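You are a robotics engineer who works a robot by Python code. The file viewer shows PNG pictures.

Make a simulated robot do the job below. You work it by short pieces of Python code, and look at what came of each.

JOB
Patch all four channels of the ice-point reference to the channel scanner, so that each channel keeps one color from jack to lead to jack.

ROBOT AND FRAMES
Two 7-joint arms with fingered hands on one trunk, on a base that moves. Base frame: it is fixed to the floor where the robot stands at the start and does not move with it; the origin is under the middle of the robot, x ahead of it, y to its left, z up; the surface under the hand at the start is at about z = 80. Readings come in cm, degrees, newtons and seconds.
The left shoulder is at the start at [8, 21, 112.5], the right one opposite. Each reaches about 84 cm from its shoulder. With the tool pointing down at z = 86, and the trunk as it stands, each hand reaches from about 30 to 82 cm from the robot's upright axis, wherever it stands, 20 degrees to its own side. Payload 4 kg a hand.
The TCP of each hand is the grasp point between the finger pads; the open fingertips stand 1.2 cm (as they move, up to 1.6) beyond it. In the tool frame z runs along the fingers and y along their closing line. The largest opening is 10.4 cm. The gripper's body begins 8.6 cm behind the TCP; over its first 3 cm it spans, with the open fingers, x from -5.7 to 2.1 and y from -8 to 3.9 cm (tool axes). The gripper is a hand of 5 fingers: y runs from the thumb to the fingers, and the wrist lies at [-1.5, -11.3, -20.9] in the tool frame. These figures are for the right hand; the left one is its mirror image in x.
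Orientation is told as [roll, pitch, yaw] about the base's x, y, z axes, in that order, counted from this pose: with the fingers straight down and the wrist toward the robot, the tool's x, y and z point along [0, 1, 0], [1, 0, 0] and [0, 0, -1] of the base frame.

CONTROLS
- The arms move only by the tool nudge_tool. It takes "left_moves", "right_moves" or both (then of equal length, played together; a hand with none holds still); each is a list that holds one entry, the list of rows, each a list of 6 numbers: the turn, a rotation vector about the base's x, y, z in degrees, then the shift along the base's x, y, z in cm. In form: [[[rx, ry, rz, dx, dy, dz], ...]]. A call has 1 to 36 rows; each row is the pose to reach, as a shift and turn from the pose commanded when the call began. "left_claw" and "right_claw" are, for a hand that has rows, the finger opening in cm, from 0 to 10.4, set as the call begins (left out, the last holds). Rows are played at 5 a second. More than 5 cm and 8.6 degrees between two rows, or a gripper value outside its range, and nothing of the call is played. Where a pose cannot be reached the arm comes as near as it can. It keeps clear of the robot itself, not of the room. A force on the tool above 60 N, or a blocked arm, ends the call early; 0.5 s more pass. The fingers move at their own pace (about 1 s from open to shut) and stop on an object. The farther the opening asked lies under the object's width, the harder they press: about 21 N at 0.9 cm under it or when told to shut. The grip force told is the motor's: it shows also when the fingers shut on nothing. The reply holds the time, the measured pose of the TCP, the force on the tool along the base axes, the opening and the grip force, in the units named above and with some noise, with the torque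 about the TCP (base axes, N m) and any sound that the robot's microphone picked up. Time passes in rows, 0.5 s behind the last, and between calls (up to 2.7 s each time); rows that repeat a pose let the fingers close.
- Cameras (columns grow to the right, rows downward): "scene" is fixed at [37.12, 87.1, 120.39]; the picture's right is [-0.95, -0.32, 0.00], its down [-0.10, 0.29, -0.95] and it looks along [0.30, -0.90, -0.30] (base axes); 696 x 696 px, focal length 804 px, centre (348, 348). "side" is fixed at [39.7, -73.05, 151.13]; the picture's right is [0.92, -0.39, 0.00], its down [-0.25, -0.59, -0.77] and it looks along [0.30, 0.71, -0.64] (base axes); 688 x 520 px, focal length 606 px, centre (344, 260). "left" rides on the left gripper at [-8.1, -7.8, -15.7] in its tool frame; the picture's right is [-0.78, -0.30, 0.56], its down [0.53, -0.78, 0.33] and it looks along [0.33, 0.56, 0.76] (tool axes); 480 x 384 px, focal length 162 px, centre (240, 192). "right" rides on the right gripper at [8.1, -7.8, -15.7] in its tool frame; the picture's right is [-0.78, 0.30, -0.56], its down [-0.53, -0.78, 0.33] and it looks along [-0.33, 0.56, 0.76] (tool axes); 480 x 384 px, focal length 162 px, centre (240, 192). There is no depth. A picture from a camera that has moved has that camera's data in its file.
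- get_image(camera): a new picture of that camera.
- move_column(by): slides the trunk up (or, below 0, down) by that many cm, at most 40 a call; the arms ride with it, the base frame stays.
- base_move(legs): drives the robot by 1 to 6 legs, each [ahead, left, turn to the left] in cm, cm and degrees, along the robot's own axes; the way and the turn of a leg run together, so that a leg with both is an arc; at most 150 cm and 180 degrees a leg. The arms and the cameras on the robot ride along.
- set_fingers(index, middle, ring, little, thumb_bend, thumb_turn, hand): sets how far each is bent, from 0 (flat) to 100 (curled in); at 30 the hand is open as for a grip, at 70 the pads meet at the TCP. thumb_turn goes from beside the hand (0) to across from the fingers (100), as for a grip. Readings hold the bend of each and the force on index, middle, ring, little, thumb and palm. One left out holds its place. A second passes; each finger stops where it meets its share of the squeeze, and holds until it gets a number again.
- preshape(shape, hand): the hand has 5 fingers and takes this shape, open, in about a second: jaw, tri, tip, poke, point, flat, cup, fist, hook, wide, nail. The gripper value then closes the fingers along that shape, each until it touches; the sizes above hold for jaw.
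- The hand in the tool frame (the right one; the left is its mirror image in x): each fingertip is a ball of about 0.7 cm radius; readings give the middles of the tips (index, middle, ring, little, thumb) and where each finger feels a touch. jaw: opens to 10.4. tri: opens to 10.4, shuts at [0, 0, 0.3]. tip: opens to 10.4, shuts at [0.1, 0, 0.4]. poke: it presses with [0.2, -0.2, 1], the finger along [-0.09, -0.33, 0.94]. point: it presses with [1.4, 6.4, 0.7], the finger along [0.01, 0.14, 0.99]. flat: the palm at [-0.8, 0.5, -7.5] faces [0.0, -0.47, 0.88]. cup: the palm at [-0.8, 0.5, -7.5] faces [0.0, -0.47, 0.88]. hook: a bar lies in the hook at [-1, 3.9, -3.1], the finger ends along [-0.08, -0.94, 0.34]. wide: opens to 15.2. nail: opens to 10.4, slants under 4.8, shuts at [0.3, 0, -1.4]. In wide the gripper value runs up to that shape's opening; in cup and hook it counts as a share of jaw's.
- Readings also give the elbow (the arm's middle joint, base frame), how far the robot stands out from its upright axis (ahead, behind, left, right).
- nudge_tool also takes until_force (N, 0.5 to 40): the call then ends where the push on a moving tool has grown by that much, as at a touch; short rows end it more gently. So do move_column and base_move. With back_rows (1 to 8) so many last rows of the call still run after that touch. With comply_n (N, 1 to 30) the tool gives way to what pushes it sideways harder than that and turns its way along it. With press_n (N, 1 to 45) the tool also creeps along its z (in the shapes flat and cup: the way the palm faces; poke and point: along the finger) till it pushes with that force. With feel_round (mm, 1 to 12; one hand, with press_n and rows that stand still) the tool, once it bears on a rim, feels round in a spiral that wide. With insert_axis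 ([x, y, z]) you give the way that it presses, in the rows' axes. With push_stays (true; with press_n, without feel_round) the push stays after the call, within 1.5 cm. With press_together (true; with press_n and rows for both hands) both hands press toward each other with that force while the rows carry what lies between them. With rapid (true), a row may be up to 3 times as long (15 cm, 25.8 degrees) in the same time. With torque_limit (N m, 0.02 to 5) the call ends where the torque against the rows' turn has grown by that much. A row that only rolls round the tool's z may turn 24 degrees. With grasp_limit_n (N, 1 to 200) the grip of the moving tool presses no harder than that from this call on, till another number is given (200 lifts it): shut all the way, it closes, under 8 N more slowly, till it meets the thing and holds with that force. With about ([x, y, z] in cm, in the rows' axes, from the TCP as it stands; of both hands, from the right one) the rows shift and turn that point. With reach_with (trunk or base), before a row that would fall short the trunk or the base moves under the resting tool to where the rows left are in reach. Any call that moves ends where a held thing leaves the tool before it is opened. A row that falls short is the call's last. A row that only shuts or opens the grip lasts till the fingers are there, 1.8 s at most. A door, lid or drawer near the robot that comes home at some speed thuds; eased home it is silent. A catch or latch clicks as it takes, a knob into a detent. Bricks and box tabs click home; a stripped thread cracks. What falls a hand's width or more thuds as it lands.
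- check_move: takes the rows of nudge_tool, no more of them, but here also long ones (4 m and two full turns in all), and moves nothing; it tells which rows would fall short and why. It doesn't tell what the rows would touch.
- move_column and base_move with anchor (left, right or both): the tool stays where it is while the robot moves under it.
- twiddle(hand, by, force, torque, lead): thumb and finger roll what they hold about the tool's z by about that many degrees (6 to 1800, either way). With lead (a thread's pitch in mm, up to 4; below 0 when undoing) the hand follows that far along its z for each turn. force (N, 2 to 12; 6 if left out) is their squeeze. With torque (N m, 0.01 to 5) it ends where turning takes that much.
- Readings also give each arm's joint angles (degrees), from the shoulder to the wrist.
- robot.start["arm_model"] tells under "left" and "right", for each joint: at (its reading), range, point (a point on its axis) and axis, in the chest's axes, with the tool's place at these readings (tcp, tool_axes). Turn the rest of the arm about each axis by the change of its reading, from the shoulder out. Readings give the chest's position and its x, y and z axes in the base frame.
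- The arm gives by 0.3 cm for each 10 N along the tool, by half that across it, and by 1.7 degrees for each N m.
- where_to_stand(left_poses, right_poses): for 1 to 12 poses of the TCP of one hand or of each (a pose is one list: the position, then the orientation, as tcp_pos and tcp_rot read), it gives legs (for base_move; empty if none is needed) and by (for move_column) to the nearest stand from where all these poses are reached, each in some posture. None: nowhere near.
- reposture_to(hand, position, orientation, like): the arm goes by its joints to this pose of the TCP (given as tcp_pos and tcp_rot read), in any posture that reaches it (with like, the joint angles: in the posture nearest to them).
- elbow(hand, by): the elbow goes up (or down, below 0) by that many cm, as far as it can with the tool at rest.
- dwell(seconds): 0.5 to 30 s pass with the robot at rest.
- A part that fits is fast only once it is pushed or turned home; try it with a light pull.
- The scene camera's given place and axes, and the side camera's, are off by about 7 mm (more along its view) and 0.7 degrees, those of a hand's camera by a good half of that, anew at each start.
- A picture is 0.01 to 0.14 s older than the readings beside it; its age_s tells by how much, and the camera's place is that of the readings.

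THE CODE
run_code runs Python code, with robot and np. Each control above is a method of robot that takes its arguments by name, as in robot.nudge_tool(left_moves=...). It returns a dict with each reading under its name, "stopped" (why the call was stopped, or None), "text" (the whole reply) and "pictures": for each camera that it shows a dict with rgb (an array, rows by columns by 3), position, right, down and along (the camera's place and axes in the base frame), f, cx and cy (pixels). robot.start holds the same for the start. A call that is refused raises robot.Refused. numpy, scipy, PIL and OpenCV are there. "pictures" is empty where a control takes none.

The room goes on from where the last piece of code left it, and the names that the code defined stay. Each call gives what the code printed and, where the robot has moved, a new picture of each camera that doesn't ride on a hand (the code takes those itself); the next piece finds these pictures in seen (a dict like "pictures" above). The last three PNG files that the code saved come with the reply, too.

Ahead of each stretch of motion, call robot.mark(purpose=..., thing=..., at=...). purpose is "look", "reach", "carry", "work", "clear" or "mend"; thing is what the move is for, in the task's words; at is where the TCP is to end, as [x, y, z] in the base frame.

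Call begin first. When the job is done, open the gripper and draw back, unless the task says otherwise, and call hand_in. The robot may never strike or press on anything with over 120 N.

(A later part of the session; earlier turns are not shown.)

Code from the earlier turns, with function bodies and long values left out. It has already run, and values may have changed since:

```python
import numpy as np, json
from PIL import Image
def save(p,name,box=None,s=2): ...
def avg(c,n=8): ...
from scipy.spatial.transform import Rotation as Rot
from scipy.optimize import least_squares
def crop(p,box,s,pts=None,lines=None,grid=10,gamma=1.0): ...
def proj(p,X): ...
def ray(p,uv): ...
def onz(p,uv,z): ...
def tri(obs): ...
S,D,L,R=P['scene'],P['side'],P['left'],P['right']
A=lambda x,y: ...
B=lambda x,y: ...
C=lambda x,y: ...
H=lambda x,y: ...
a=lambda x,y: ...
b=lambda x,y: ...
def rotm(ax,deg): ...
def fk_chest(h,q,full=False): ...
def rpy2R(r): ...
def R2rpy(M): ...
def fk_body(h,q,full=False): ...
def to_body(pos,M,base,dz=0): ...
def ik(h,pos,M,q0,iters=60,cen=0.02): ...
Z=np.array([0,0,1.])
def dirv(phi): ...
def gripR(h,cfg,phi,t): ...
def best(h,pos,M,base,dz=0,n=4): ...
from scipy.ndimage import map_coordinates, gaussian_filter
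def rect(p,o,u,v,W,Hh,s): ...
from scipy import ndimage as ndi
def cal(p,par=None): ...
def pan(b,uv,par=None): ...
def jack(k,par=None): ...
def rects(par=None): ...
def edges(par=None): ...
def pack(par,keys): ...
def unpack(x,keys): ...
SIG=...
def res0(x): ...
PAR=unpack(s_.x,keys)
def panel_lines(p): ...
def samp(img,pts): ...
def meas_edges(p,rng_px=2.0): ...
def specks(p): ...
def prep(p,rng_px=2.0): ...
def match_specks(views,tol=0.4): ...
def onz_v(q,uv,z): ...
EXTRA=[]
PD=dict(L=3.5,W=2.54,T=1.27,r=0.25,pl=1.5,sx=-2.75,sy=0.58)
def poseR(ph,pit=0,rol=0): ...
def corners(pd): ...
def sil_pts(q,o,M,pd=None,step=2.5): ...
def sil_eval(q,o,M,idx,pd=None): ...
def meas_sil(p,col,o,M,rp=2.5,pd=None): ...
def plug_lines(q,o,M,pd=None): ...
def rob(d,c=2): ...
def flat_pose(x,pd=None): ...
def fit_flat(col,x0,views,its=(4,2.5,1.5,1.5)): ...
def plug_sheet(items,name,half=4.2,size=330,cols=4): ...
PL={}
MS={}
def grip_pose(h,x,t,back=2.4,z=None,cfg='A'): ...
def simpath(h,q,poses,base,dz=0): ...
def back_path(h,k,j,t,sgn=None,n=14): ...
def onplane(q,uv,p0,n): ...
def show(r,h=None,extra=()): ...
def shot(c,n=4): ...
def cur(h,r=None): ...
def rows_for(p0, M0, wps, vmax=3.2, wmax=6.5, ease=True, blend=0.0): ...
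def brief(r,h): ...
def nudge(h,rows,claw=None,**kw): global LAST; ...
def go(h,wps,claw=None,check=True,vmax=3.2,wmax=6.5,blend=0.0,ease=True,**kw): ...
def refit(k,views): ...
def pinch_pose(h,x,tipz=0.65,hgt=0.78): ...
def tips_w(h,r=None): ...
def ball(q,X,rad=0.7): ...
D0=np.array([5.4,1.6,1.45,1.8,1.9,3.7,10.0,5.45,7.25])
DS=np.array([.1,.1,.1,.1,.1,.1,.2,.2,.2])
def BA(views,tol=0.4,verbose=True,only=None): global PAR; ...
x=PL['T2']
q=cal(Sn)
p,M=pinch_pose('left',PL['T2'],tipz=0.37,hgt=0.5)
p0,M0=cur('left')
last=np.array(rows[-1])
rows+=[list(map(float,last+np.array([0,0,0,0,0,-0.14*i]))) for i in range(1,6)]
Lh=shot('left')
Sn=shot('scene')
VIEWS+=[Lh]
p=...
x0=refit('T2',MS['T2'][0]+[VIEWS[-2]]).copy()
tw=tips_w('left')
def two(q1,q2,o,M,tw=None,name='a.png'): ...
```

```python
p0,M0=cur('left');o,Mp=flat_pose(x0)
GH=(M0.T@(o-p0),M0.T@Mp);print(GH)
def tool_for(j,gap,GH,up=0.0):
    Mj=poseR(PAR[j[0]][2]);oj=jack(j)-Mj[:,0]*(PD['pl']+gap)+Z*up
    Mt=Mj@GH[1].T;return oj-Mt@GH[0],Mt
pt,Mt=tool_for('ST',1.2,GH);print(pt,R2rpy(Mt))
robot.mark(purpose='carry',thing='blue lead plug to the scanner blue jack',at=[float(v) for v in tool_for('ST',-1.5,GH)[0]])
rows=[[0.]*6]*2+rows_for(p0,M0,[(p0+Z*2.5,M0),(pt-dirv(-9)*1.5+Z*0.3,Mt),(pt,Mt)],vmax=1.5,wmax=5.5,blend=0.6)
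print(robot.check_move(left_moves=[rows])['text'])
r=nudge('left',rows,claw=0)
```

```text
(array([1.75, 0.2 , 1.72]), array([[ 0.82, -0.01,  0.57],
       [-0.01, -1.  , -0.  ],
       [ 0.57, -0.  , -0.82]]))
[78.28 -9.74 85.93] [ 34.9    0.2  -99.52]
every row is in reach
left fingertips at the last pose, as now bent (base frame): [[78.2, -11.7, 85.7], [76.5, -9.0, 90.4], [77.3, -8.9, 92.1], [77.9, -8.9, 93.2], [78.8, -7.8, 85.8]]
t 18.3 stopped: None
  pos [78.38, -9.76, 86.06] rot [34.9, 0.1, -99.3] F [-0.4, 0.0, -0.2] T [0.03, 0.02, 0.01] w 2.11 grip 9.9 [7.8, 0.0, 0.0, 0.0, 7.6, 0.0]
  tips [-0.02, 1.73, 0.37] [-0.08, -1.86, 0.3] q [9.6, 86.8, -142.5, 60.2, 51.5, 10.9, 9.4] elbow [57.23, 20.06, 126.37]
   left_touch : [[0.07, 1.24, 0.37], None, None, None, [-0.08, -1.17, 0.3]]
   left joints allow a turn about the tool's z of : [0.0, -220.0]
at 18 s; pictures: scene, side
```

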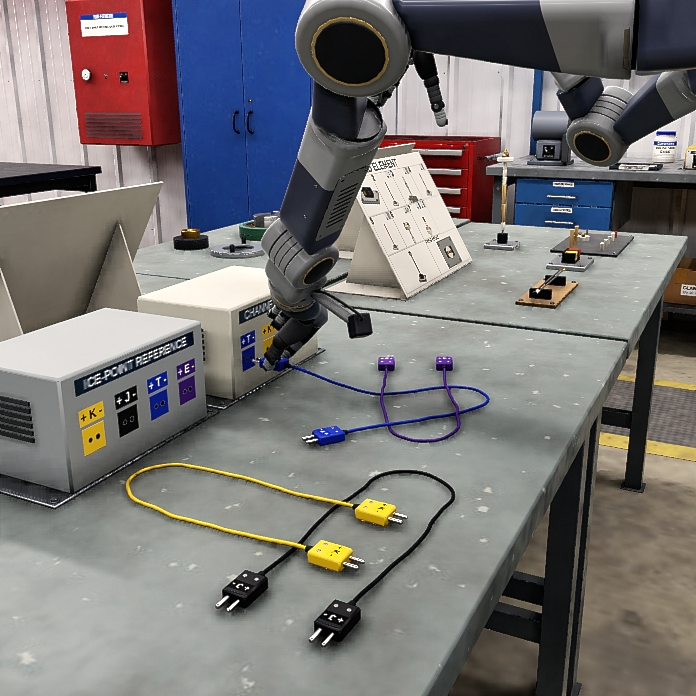

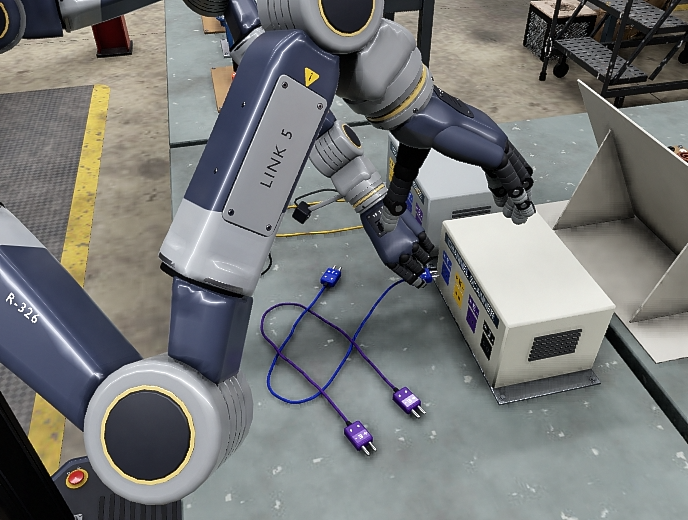

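```python
Lh=shot('left');Sn=shot('scene');Dn=shot('side');Rh=shot('right')
VIEWS+=[Lh]
for it in range(2):
    for p in VIEWS: prep(p,2)
    BA(VIEWS,0.4,it==1)
def held(h,GH):
    p,M=cur(h);return p+M@GH[0],M@GH[1]
def hole_lines(q,j):
    th=np.linspace(0,2*np.pi,17);J=jack(j);l=dirv(PAR[j[0]][2]+90)
    return [(proj(q,J+l*(y+r*np.cos(th))[:,None]+Z*(r*np.sin(th))[:,None]),(0,255,255)) for y,r in((.555,.22),(-.555,.26))]
def multi(views,o,M,j=None,name='a.png',half=4.0,size=660,pts=None,raw=True,gamma=0.75):
    tiles=[];rawt=[]
    for i,p in enumerate(views):
        q=cal(p);cw=o-M[:,0]*0.7;cc=proj(q,cw);hp=int(half*q['f']/((cw-q['position'])@q['along']));x,y=int(cc[0])-hp,int(cc[1])-hp
        bx=(x,y,x+2*hp,y+2*hp)
        tiles.append(crop(q,bx,size/(2*hp),lines=plug_lines(q,o,M)+(hole_lines(q,j) if j else []),gamma=gamma,pts=None if pts is None else pts[i]))
        rawt.append(crop(q,bx,size/(2*hp),gamma=gamma))
    im=Image.new('RGB',(size*len(tiles),size*(2 if raw else 1)))
    for i,t in enumerate(tiles):
        im.paste(t,(i*size,0))
        if raw: im.paste(rawt[i],(i*size,size))
    im.save(name)
multi([Lh,Sn,Dn],*held('left',GH),'ST',size=520)
```

```text
scene [ 0.03 -0.72  0.61  0.03  0.72  0.71] +- [0.15 0.05 0.09 0.02 0.08 0.03]
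side [ 0.24  0.16  0.45 -0.16 -0.7  -0.11] +- [0.12 0.06 0.09 0.03 0.07 0.06]
left [-0.09  0.14 -0.54  0.01 -0.04 -0.08] +- [0.04 0.04 0.04 0.08 0.04 0.05]
right [ 0.09  0.16  0.41 -0.08 -0.26 -0.12] +- [0.07 0.07 0.07 0.08 0.08 0.08]
I [87.8  19.01 -9.02] +- [0.06 0.05 0.09]
S [ 83.09 -10.63  -9.01] +- [0.04 0.04 0.09]
zj [85.54] +- [0.04]
zt [80.04] +- [0.04]
dims [5.4  1.57 1.47 1.79 1.91 3.66 9.98 5.39 7.18] +- [0.   0.01 0.01 0.01 0.01 0.01 0.01 0.01 0.01]
right v0r 48 edge med 0.07 28 speck med 0.08 [-0.02 -0.01 -0.03 -0.01  0.08 -0.02]
left v1l 47 edge med 0.09 29 speck med 0.06 [ 0.    0.03 -0.04  0.06  0.04 -0.04]
right v2r 42 edge med 0.07 23 speck med 0.07 [ 0.02  0.    0.03  0.01 -0.07  0.02]
left v3l 96 edge med 0.08 15 speck med 0.06 [-0.   -0.05 -0.02 -0.05  0.03 -0.04]
left v5l 104 edge med 0.08 12 speck med 0.12 [-0.02  0.    0.03  0.06  0.    0.02]
left v6l 28 edge med 0.09 12 speck med 0.07 [ 0.01  0.02 -0.01  0.    0.01 -0.02]
at 18 s; pictures: a.png
```

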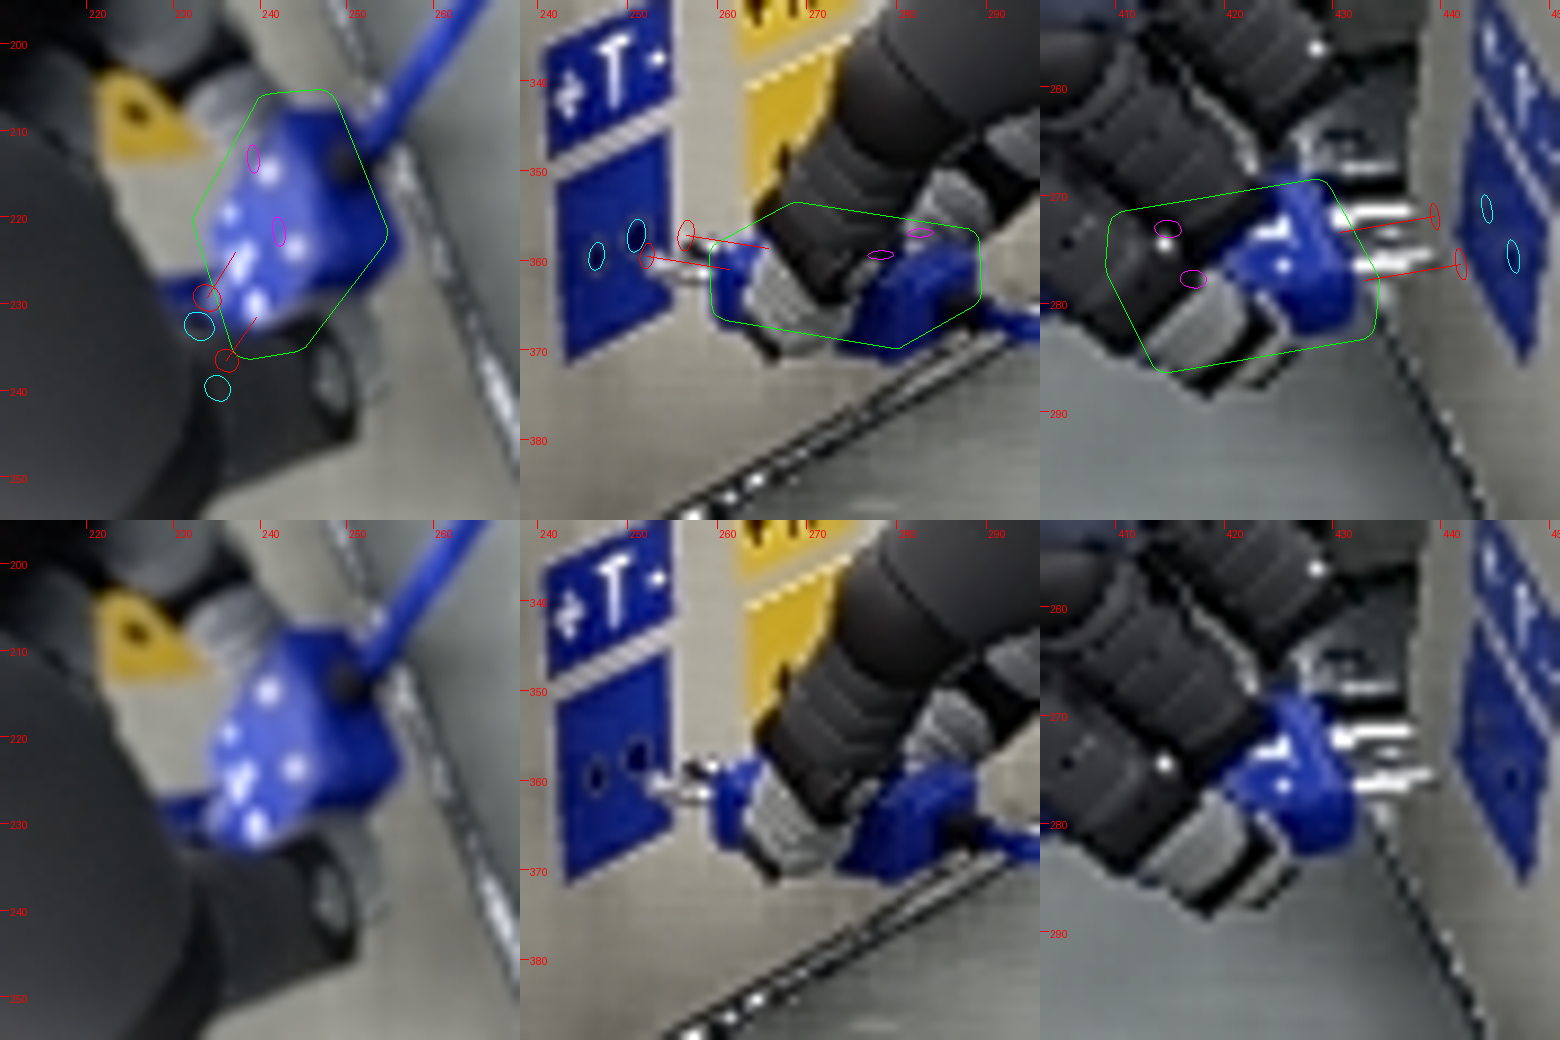

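```python
VB={p.get('id') or p['cam']:p for p in VIEWS}
use={k:list(MS[k][0]) for k in PL}
use['T1']+=[VB['v3l'],VB['v5l'],VB['v1l']];use['T2']+=[VB['v3l'],VB['v1l'],VB['v2r']]
for k in ['K1','K2','J1','J2']: use[k]+=[VB['v1l']]
for k in ['E1','E2']: use[k]+=[VB['v2r']]
PL['J2'][:3]=[64.3,34.9,79.3]
for it in range(3):
    ks=list(PL);ms={}
    for k in ks:
        x,m,e=fit_flat(k[0],PL[k],use[k],its=(3,2,1.5) if it==0 else (1.5,));PL[k]=x;ms[k]=m
    qs={k:[cal(p) for p in use[k]] for k in ks}
    def res(v):
        pd=dict(PD,L=v[0],W=v[1],T=v[2],r=v[3]);r=[]
        for i,k in enumerate(ks):
            x=v[8+3*i:11+3*i]
            for q,m in zip(qs[k],ms[k]):
                if len(m):
                    uv,nn=sil_eval(q,*flat_pose(x,pd),m[:,:3],pd);r.append(rob((((uv-m[:,3:5])*nn).sum(1)+v[4+'KJTE'.index(k[0])])/0.3))
        return np.concatenate(r+[v[4:8]/0.2])
    s=least_squares(res,np.r_[PD['L'],PD['W'],PD['T'],PD['r'],np.zeros(4),np.concatenate([PL[k][:3] for k in ks])])
    PD.update(L=s.x[0],W=s.x[1],T=s.x[2],r=s.x[3]);print(s.x[:8])
    for i,k in enumerate(ks): PL[k]=np.r_[s.x[8+3*i:11+3*i],0]
print(PL)
tiles=[]
for k,p in [('J1',S),('J2',S),('K1',S),('K2',S),('E1',D),('E2',D),('T1',VB['v3l']),('T1',VB['v5l'])]:
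    o,M=flat_pose(PL[k]);tiles.append(rect(cal(p),o+M[:,2]*PD['T']/2,-M[:,1],M[:,0],(-1.6,1.6),(-4,0.5),100))
Image.fromarray(np.vstack([np.hstack(tiles[:4]),np.hstack(tiles[4:])])).save('a.png')
```

```text
[3.49 2.53 1.34 0.41 0.16 0.17 0.03 0.16]
[3.49 2.53 1.35 0.42 0.19 0.21 0.04 0.19]
[3.48 2.52 1.35 0.42 0.19 0.19 0.06 0.22]
{'K1': array([ 56.9 ,  26.47, 167.92,   0.  ]), 'K2': array([ 55.11,  17.6 , 169.23,   0.  ]), 'J1': array([55.34, 36.49, 78.15,  0.  ]), 'J2': array([64.16, 34.74, 78.48,  0.  ]), 'T1': array([68.69,  2.03, 43.77,  0.  ]), 'T2': array([74.86, -4.32, 48.64,  0.  ]), 'E1': array([ 59.58, -31.83, -78.58,   0.  ]), 'E2': array([ 68.24, -29.17, -74.29,   0.  ])}
at 18 s; pictures: a.png
```

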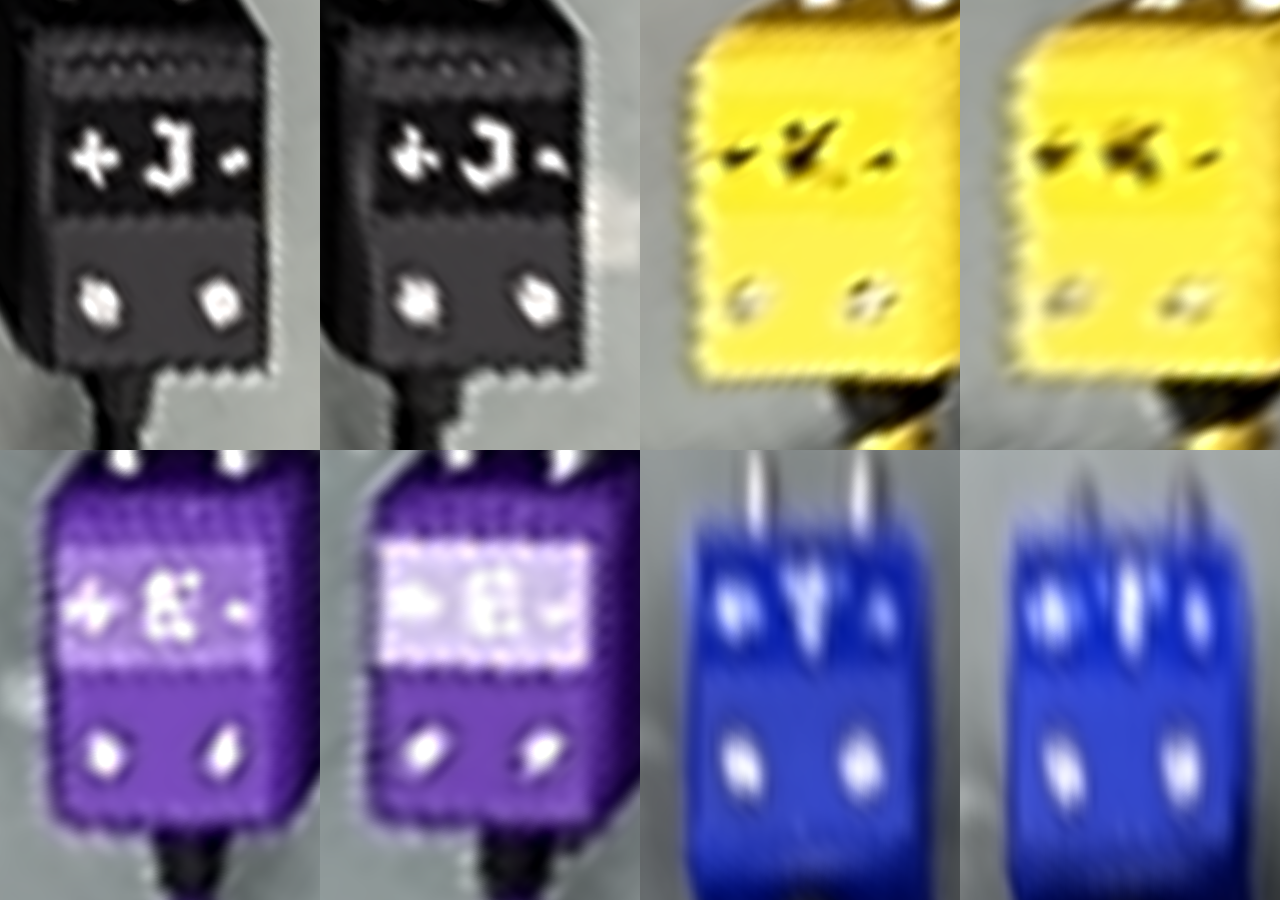

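```python
PD.update(L=3.49,W=2.52,T=1.32,r=0.36,sx=-2.6,sy=0.6)
FP={'sL':(-2.6,.6,.66),'sR':(-2.6,-.6,.66),'+':(-1.1,.66,.66),'-':(-1.15,-.77,.66),'pL':(1.5,.555,0),'pR':(1.5,-.555,0),'boot':(-3.75,0,0)}
def blob(p,uv,col,rad=2.2,dark=False):
    img=np.asarray(p['rgb'],float);uv=np.array(uv,float)
    f=img[...,1] if col!='K' else (-img[...,1] if dark else img[...,2]-0.0*img[...,0])
    f=ndi.gaussian_filter(f,0.7)
    g=np.arange(-rad,rad+.01,.1);X,Y=np.meshgrid(g,g)
    v=map_coordinates(f,[uv[1]+Y-.5,uv[0]+X-.5],order=3);v[X*X+Y*Y>rad*rad]=-1e9
    i=np.unravel_index(v.argmax(),v.shape)
    if np.hypot(X[i],Y[i])>rad-0.15: return None
    return uv+np.array([X[i],Y[i]])
def fit6(col,o,M,views,pts,sil=(2.5,1.5,1.2),prior=(0.5,6),silw=0.4):
    o0,M0=o.copy(),M.copy();qs=[cal(p) for p in views];v=np.zeros(6)
    def pose(v): 
        Mv=M0@Rot.from_rotvec(np.radians(v[3:])).as_matrix();c=np.array([-2.0,0,0])
        return o0+M0@c+M0@v[:3]-Mv@c,Mv
    for rp in (None,)+tuple(sil):
        ms=[meas_sil(p,col,*pose(v),rp) if rp else np.zeros((0,5)) for p in views]
        def res(v):
            o,M=pose(v);r=[v[:3]/prior[0],v[3:]/prior[1]]
            for q,m,pp in zip(qs,ms,pts):
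                if len(m):
                    uv,nn=sil_eval(q,o,M,m[:,:3]);r.append(rob((((uv-m[:,3:5])*nn).sum(1)+0.1)/silw,1.2))
                for k,(uv,sg) in pp.items(): r.append((proj(q,o+M@np.array(FP[k]))-uv)/sg)
            return np.concatenate(r)
        s=least_squares(res,v);v=s.x
    o,M=pose(v);cov=np.linalg.inv(s.jac.T@s.jac)
    print('dv',v,'sd',np.sqrt(np.diag(cov)),'n',[len(m) for m in ms])
    for q,pp in zip(qs,pts): print('  ',q['cam'],{k:(proj(q,o+M@np.array(FP[k]))-uv).round(2).tolist() for k,(uv,sg) in pp.items()})
    return o,M,[np.array(list(m[:,3:5])+[u for u,_ in pp.values()]).reshape(-1,2) for m,pp in zip(ms,pts)]
def report(o,M,j):
    Mj=poseR(PAR[j[0]][2]);tip=Mj.T@(o+M[:,0]*PD['pl']-jack(j))
    e=Rot.from_matrix(Mj.T@M).as_euler('ZYX',degrees=True)
    print('pin tips rel. jack (in,left,up)',tip,' yaw,pitch(nose down),roll',e);return tip,e
hp={k:(blob(Lh,uv,'T'),0.25) for k,uv in {'sR':(240.9,214.7),'sL':(244,223.6),'-':(236.5,219.6),'+':(239.5,230.2)}.items()};print(hp)
o,M,pp=fit6('T',*held('left',GH),[Lh,Sn,Dn],[hp,{},{}])
report(o,M,'ST')
multi([Lh,Sn,Dn],o,M,'ST',size=520,pts=pp,half=3.2)
```

```text
{'sR': (array([241. , 214.8]), 0.25), 'sL': (array([244.1, 223.6]), 0.25), '-': (array([236.3, 219.5]), 0.25), '+': (array([239.5, 230.2]), 0.25)}
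dv [-0.18  0.29 -0.1   1.22 -2.57 -0.61] sd [0.03 0.02 0.02 1.05 0.81 0.92] n [12, 6, 6]
   left {'sR': [-0.05, 0.01], 'sL': [-0.27, 0.07], '-': [0.13, 0.2], '+': [-0.13, -0.07]}
   scene {}
   side {}
pin tips rel. jack (in,left,up) [-1.06  0.17  0.15]  yaw,pitch(nose down),roll [-0.51 -2.57  1.13]
at 18 s; pictures: a.png
```

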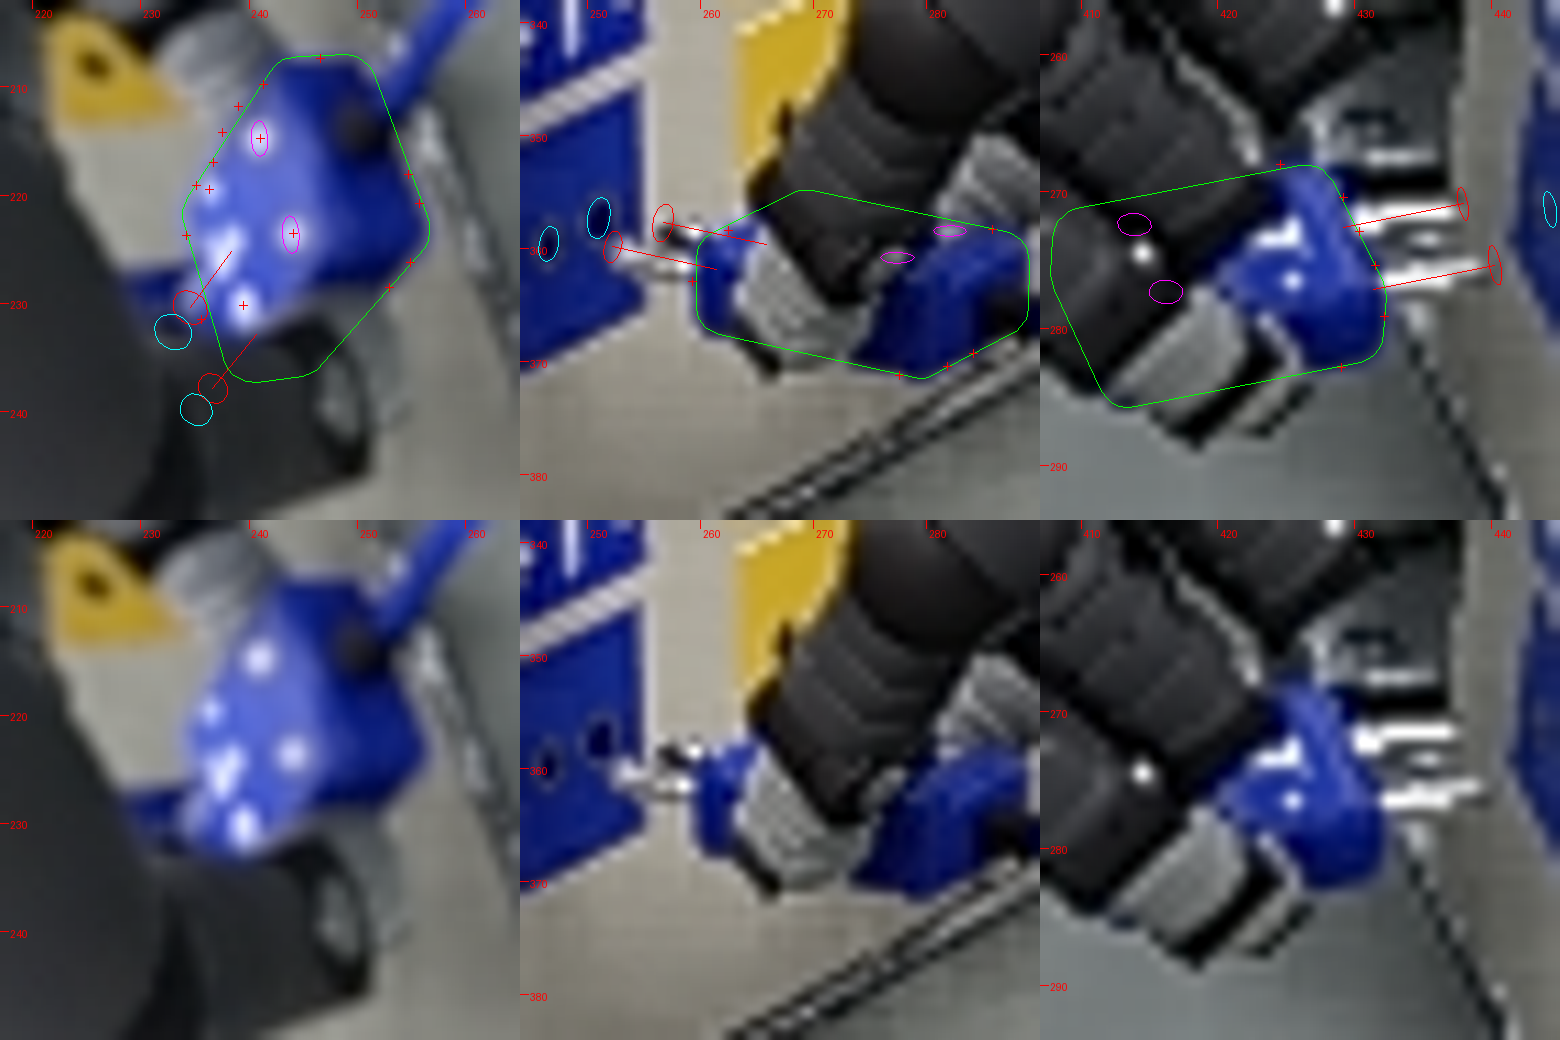

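```python
sp={'pL':(np.array([252.4,360.7]),.4),'pR':(np.array([256.9,358.7]),.4),'boot':(np.array([244+(962-520)/11.3+4.0,338+(832-520)/11.3]),3)}
del sp['boot']
dp={'pL':(np.array([437.6,271.5]),.4),'pR':(np.array([439.5,276.3]),.4)}
o,M,pp=fit6('T',*held('left',GH),[Lh,Sn,Dn],[hp,sp,dp])
report(o,M,'ST')
multi([Lh,Sn,Dn],o,M,'ST',size=520,pts=pp,half=3.4)
```

```text
dv [-0.2   0.29 -0.11  1.09 -0.83 -0.82] sd [0.02 0.02 0.02 0.97 0.47 0.59] n [11, 7, 6]
   left {'sR': [-0.15, 0.05], 'sL': [-0.36, 0.13], '-': [0.33, 0.18], '+': [0.1, -0.09]}
   scene {'pL': [-0.01, -0.11], 'pR': [-0.04, -0.27]}
   side {'pL': [0.19, -0.03], 'pR': [0.58, -0.35]}
pin tips rel. jack (in,left,up) [-1.07  0.16  0.04]  yaw,pitch(nose down),roll [-0.7  -0.82  1.  ]
at 18 s; pictures: a.png
```

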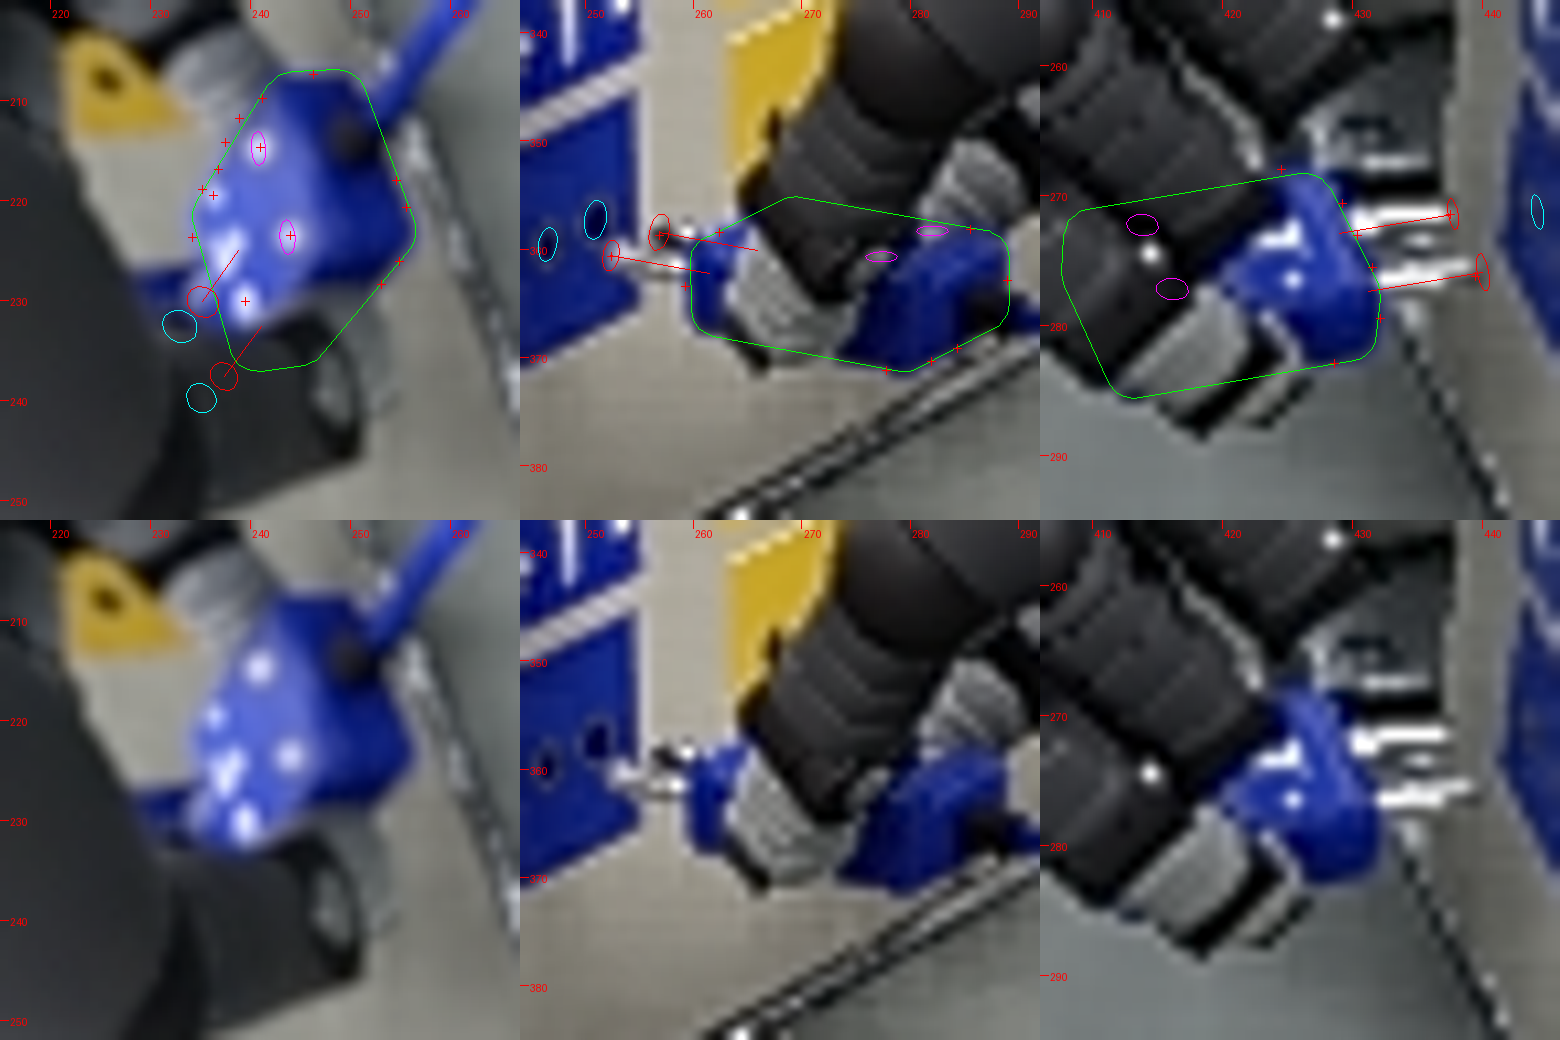

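```python
def setGH(h,o,M):
    p,Mt=cur(h);return (Mt.T@(o-p),Mt.T@M)
GH=setGH('left',o,M);print(GH)
pt,Mt=tool_for('ST',0.25,GH)
robot.mark(purpose='work',thing='blue plug into the scanner blue jack',at=[float(v) for v in tool_for('ST',-1.5,GH)[0]])
r=go('left',[(pt,Mt)],vmax=0.3,wmax=1,ease=False)
report(*held('left',GH),'ST')
Lh=shot('left');Sn=shot('scene');Dn=shot('side')
prep(Lh);BA(VIEWS+[Lh],only=[Lh['id']],verbose=False);print(PAR[Lh['id']])
multi([Lh,Sn,Dn],*held('left',GH),'ST',size=520,half=3.4)
```

```text
(array([ 1.53, -0.07,  1.67]), array([[ 0.83,  0.01,  0.56],
       [ 0.01, -1.  ,  0.02],
       [ 0.56, -0.01, -0.83]]))
t 19.4 stopped: None
  pos [79.22, -9.98, 86.0] rot [34.0, -0.8, -98.4] F [-0.2, 0.1, -0.3] T [0.0, 0.0, -0.02] w 2.11 grip 9.5 [7.8, 0.0, 0.0, 0.1, 7.6, 0.0]
  tips [-0.02, 1.73, 0.37] [-0.08, -1.86, 0.3] q [9.1, 87.4, -142.3, 58.6, 44.5, 11.9, 18.7] elbow [56.84, 19.38, 125.97]
   left_touch : [[-0.06, 1.27, 0.39], None, None, None, [-0.07, -1.15, 0.33]]
   left joints allow a turn about the tool's z of : [0.0, -210.0]
pin tips rel. jack (in,left,up) [-0.22  0.12 -0.07]  yaw,pitch(nose down),roll [0.2  0.07 0.09]
[-0.11 -0.01 -0.06 -0.01  0.1  -0.06]
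at 19 s; pictures: scene, side, a.png
```

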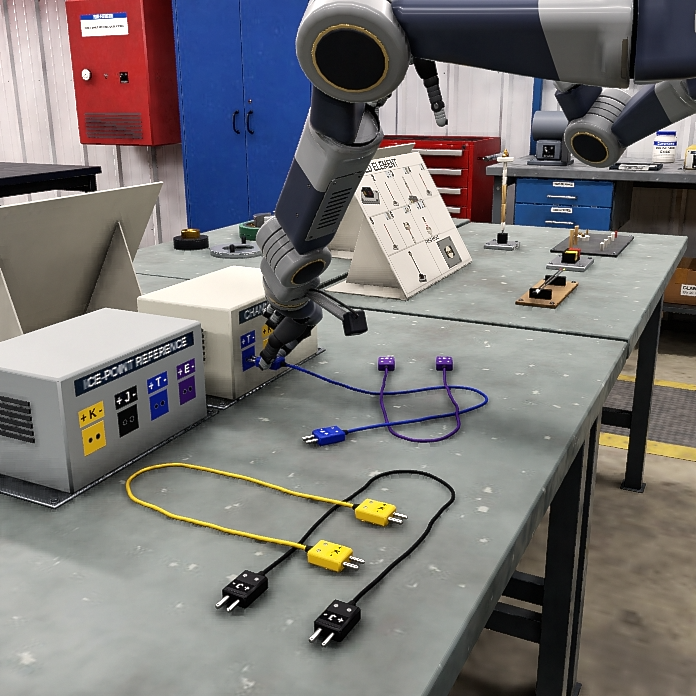

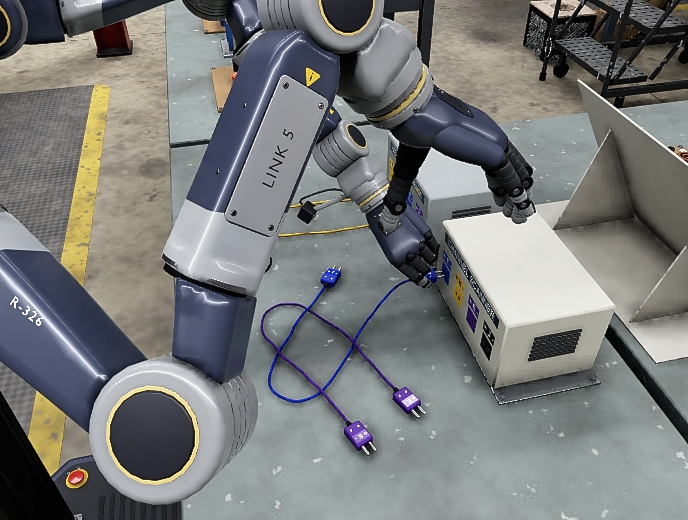

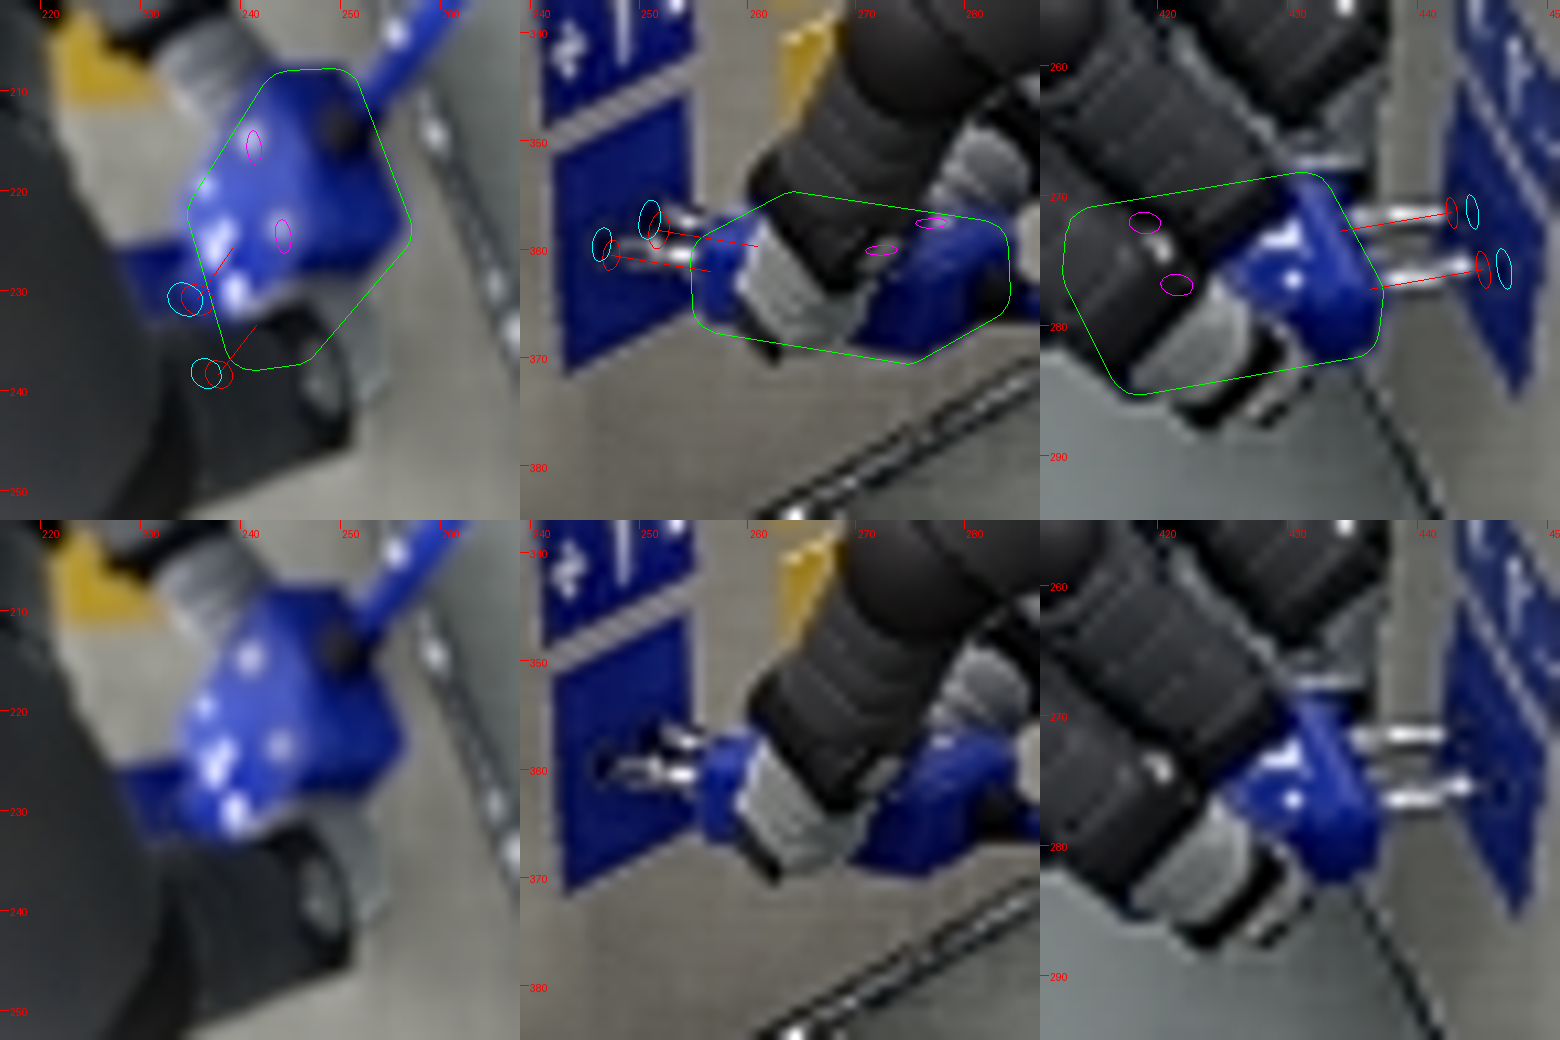

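```python
def camRT(p):
    q=cal(p);return q['position'],np.array([q['right'],q['down'],q['along']]).T
def inCam(p,o,M):
    c,Rc=camRT(p);return Rc.T@(o-c),Rc.T@M
def fromCam(p,G):
    c,Rc=camRT(p);return c+Rc@G[0],Rc@G[1]
def localize(p):
    p['sig']=np.array([.07,.07,.07,.1,.1,.1]);prep(p,2.5);BA(VIEWS+[p],only=[p['id']],verbose=False);prep(p,2);BA(VIEWS+[p],only=[p['id']],verbose=False)
    print(p['id'],PAR[p['id']],len(p['E']),len(p['sp']))
GC=inCam(VIEWS[-1],o,M)
localize(Lh)
o2,M2=fromCam(Lh,GC);report(o2,M2,'ST')
def autopts(p,col,o,M,names=('sL','sR','+','-'),sg=0.25,rad=2.0):
    q=cal(p);d={}
    for k in names:
        uv=blob(p,proj(q,o+M@np.array(FP[k])),col,rad,dark=k in'+-')
        if uv is not None:d[k]=(uv,sg)
    return d
o3,M3,pp=fit6('T',o2,M2,[Lh,Sn,Dn],[autopts(Lh,'T',o2,M2),{},{}],prior=(0.2,0.6));report(o3,M3,'ST')
multi([Lh,Sn,Dn],o3,M3,'ST',size=520,half=3.4,pts=pp)
```

```text
v8l [-0.14 -0.02 -0.09 -0.02  0.03 -0.03] 28 15
pin tips rel. jack (in,left,up) [-0.29  0.02 -0.01]  yaw,pitch(nose down),roll [0.17 0.09 0.06]
dv [ 0.01 -0.01  0.   -0.08 -0.56  0.03] sd [0.03 0.02 0.02 0.52 0.48 0.5 ] n [11, 6, 5]
   left {'sL': [-0.29, 0.17], 'sR': [-0.11, -0.02], '+': [-0.1, -0.11], '-': [0.19, 0.19]}
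   scene {}
   side {}
pin tips rel. jack (in,left,up) [-0.27  0.01  0.02]  yaw,pitch(nose down),roll [ 0.2  -0.48 -0.02]
at 19 s; pictures: a.png
```

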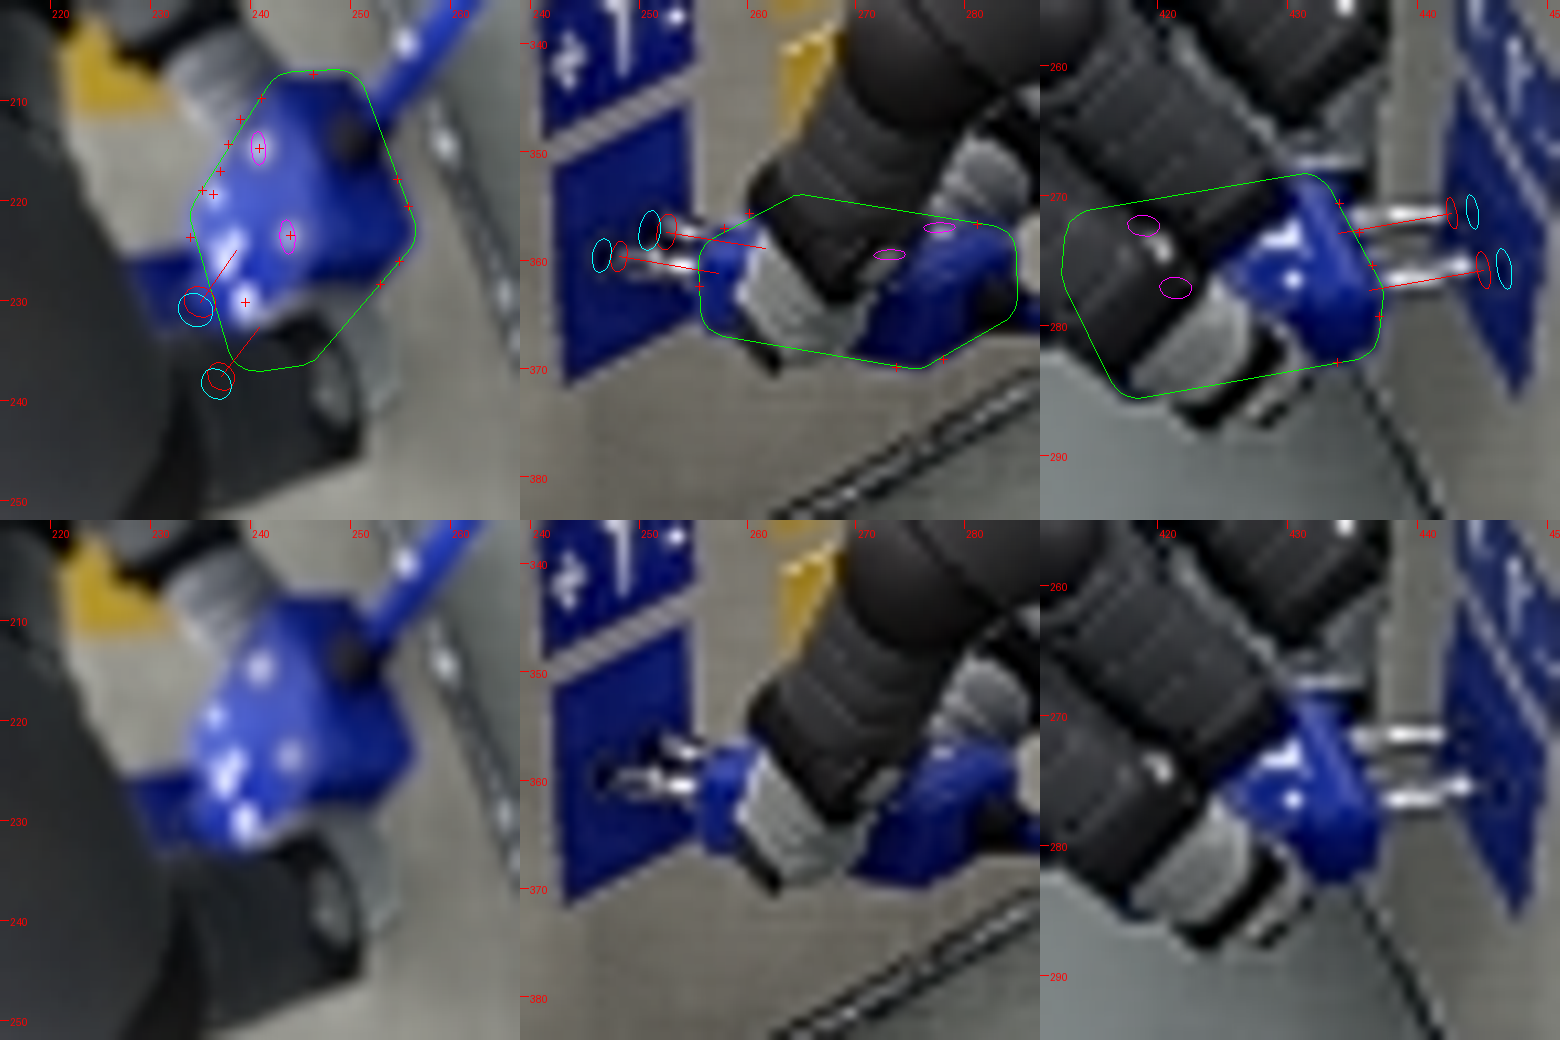

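```python
aj=dirv(PAR['S'][2])
rows=[[0,0,0,*map(float,aj*d)] for d in np.arange(0.15,2.11,0.15)]
pb=cur('left')[0]
r=nudge('left',rows,until_force=9)
print('advance',(cur('left')[0]-pb)@aj)
Lh=shot('left');Sn=shot('scene');Dn=shot('side');localize(Lh)
o2,M2=fromCam(Lh,GC);report(o2,M2,'ST')
o3,M3,pp=fit6('T',o2,M2,[Lh,Sn,Dn],[autopts(Lh,'T',o2,M2),{},{}],prior=(0.4,3));report(o3,M3,'ST')
multi([Lh,Sn,Dn],o3,M3,'ST',size=520,half=3.4,pts=pp)
```

```text
t 23.1 stopped: stopped in row 14 (left hand): the force on the tool changed by as much as was asked; the commanded pose now lies on the row's line, as far along as the tool got
  pos [80.56, -10.45, 86.0] rot [33.6, -0.9, -98.6] F [-2.8, 1.6, 0.0] T [0.0, 0.01, 0.02] w 2.17 grip 21.1 [20.2, 0.0, 0.0, 0.0, 20.6, 0.0]
  tips [-0.1, 1.61, 0.4] [-0.22, -1.74, 0.16] q [8.6, 85.2, -139.3, 53.1, 24.6, 14.1, 36.6] elbow [57.18, 19.37, 124.78]
   left_touch : [[-0.12, 1.26, 0.27], None, None, None, [-0.09, -1.31, 0.21]]
   left joints allow a turn about the tool's z of : [70.0, -190.0]
   stopped in row 14 (left hand) : the force on the tool changed by as much as was asked; the commanded pose now lies on the row's line, as far along as the tool got
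advance 1.3970875512561147
v9l [-0.06 -0.04  0.02 -0.02 -0.06 -0.03] 25 13
pin tips rel. jack (in,left,up) [ 1.23 -0.16 -0.01]  yaw,pitch(nose down),roll [0.02 0.56 0.08]
dv [-0.08 -0.04 -0.09 -0.21 -0.78  3.09] sd [0.1  0.06 0.06 1.05 1.03 0.99] n [10, 3, 0]
   left {'sL': [-0.09, 0.28], 'sR': [0.06, -0.08], '+': [0.01, -0.26], '-': [-0.26, 0.03]}
   scene {}
   side {}
pin tips rel. jack (in,left,up) [ 1.15 -0.01 -0.05]  yaw,pitch(nose down),roll [ 3.1  -0.22 -0.13]
at 23 s; pictures: scene, side, a.png
```

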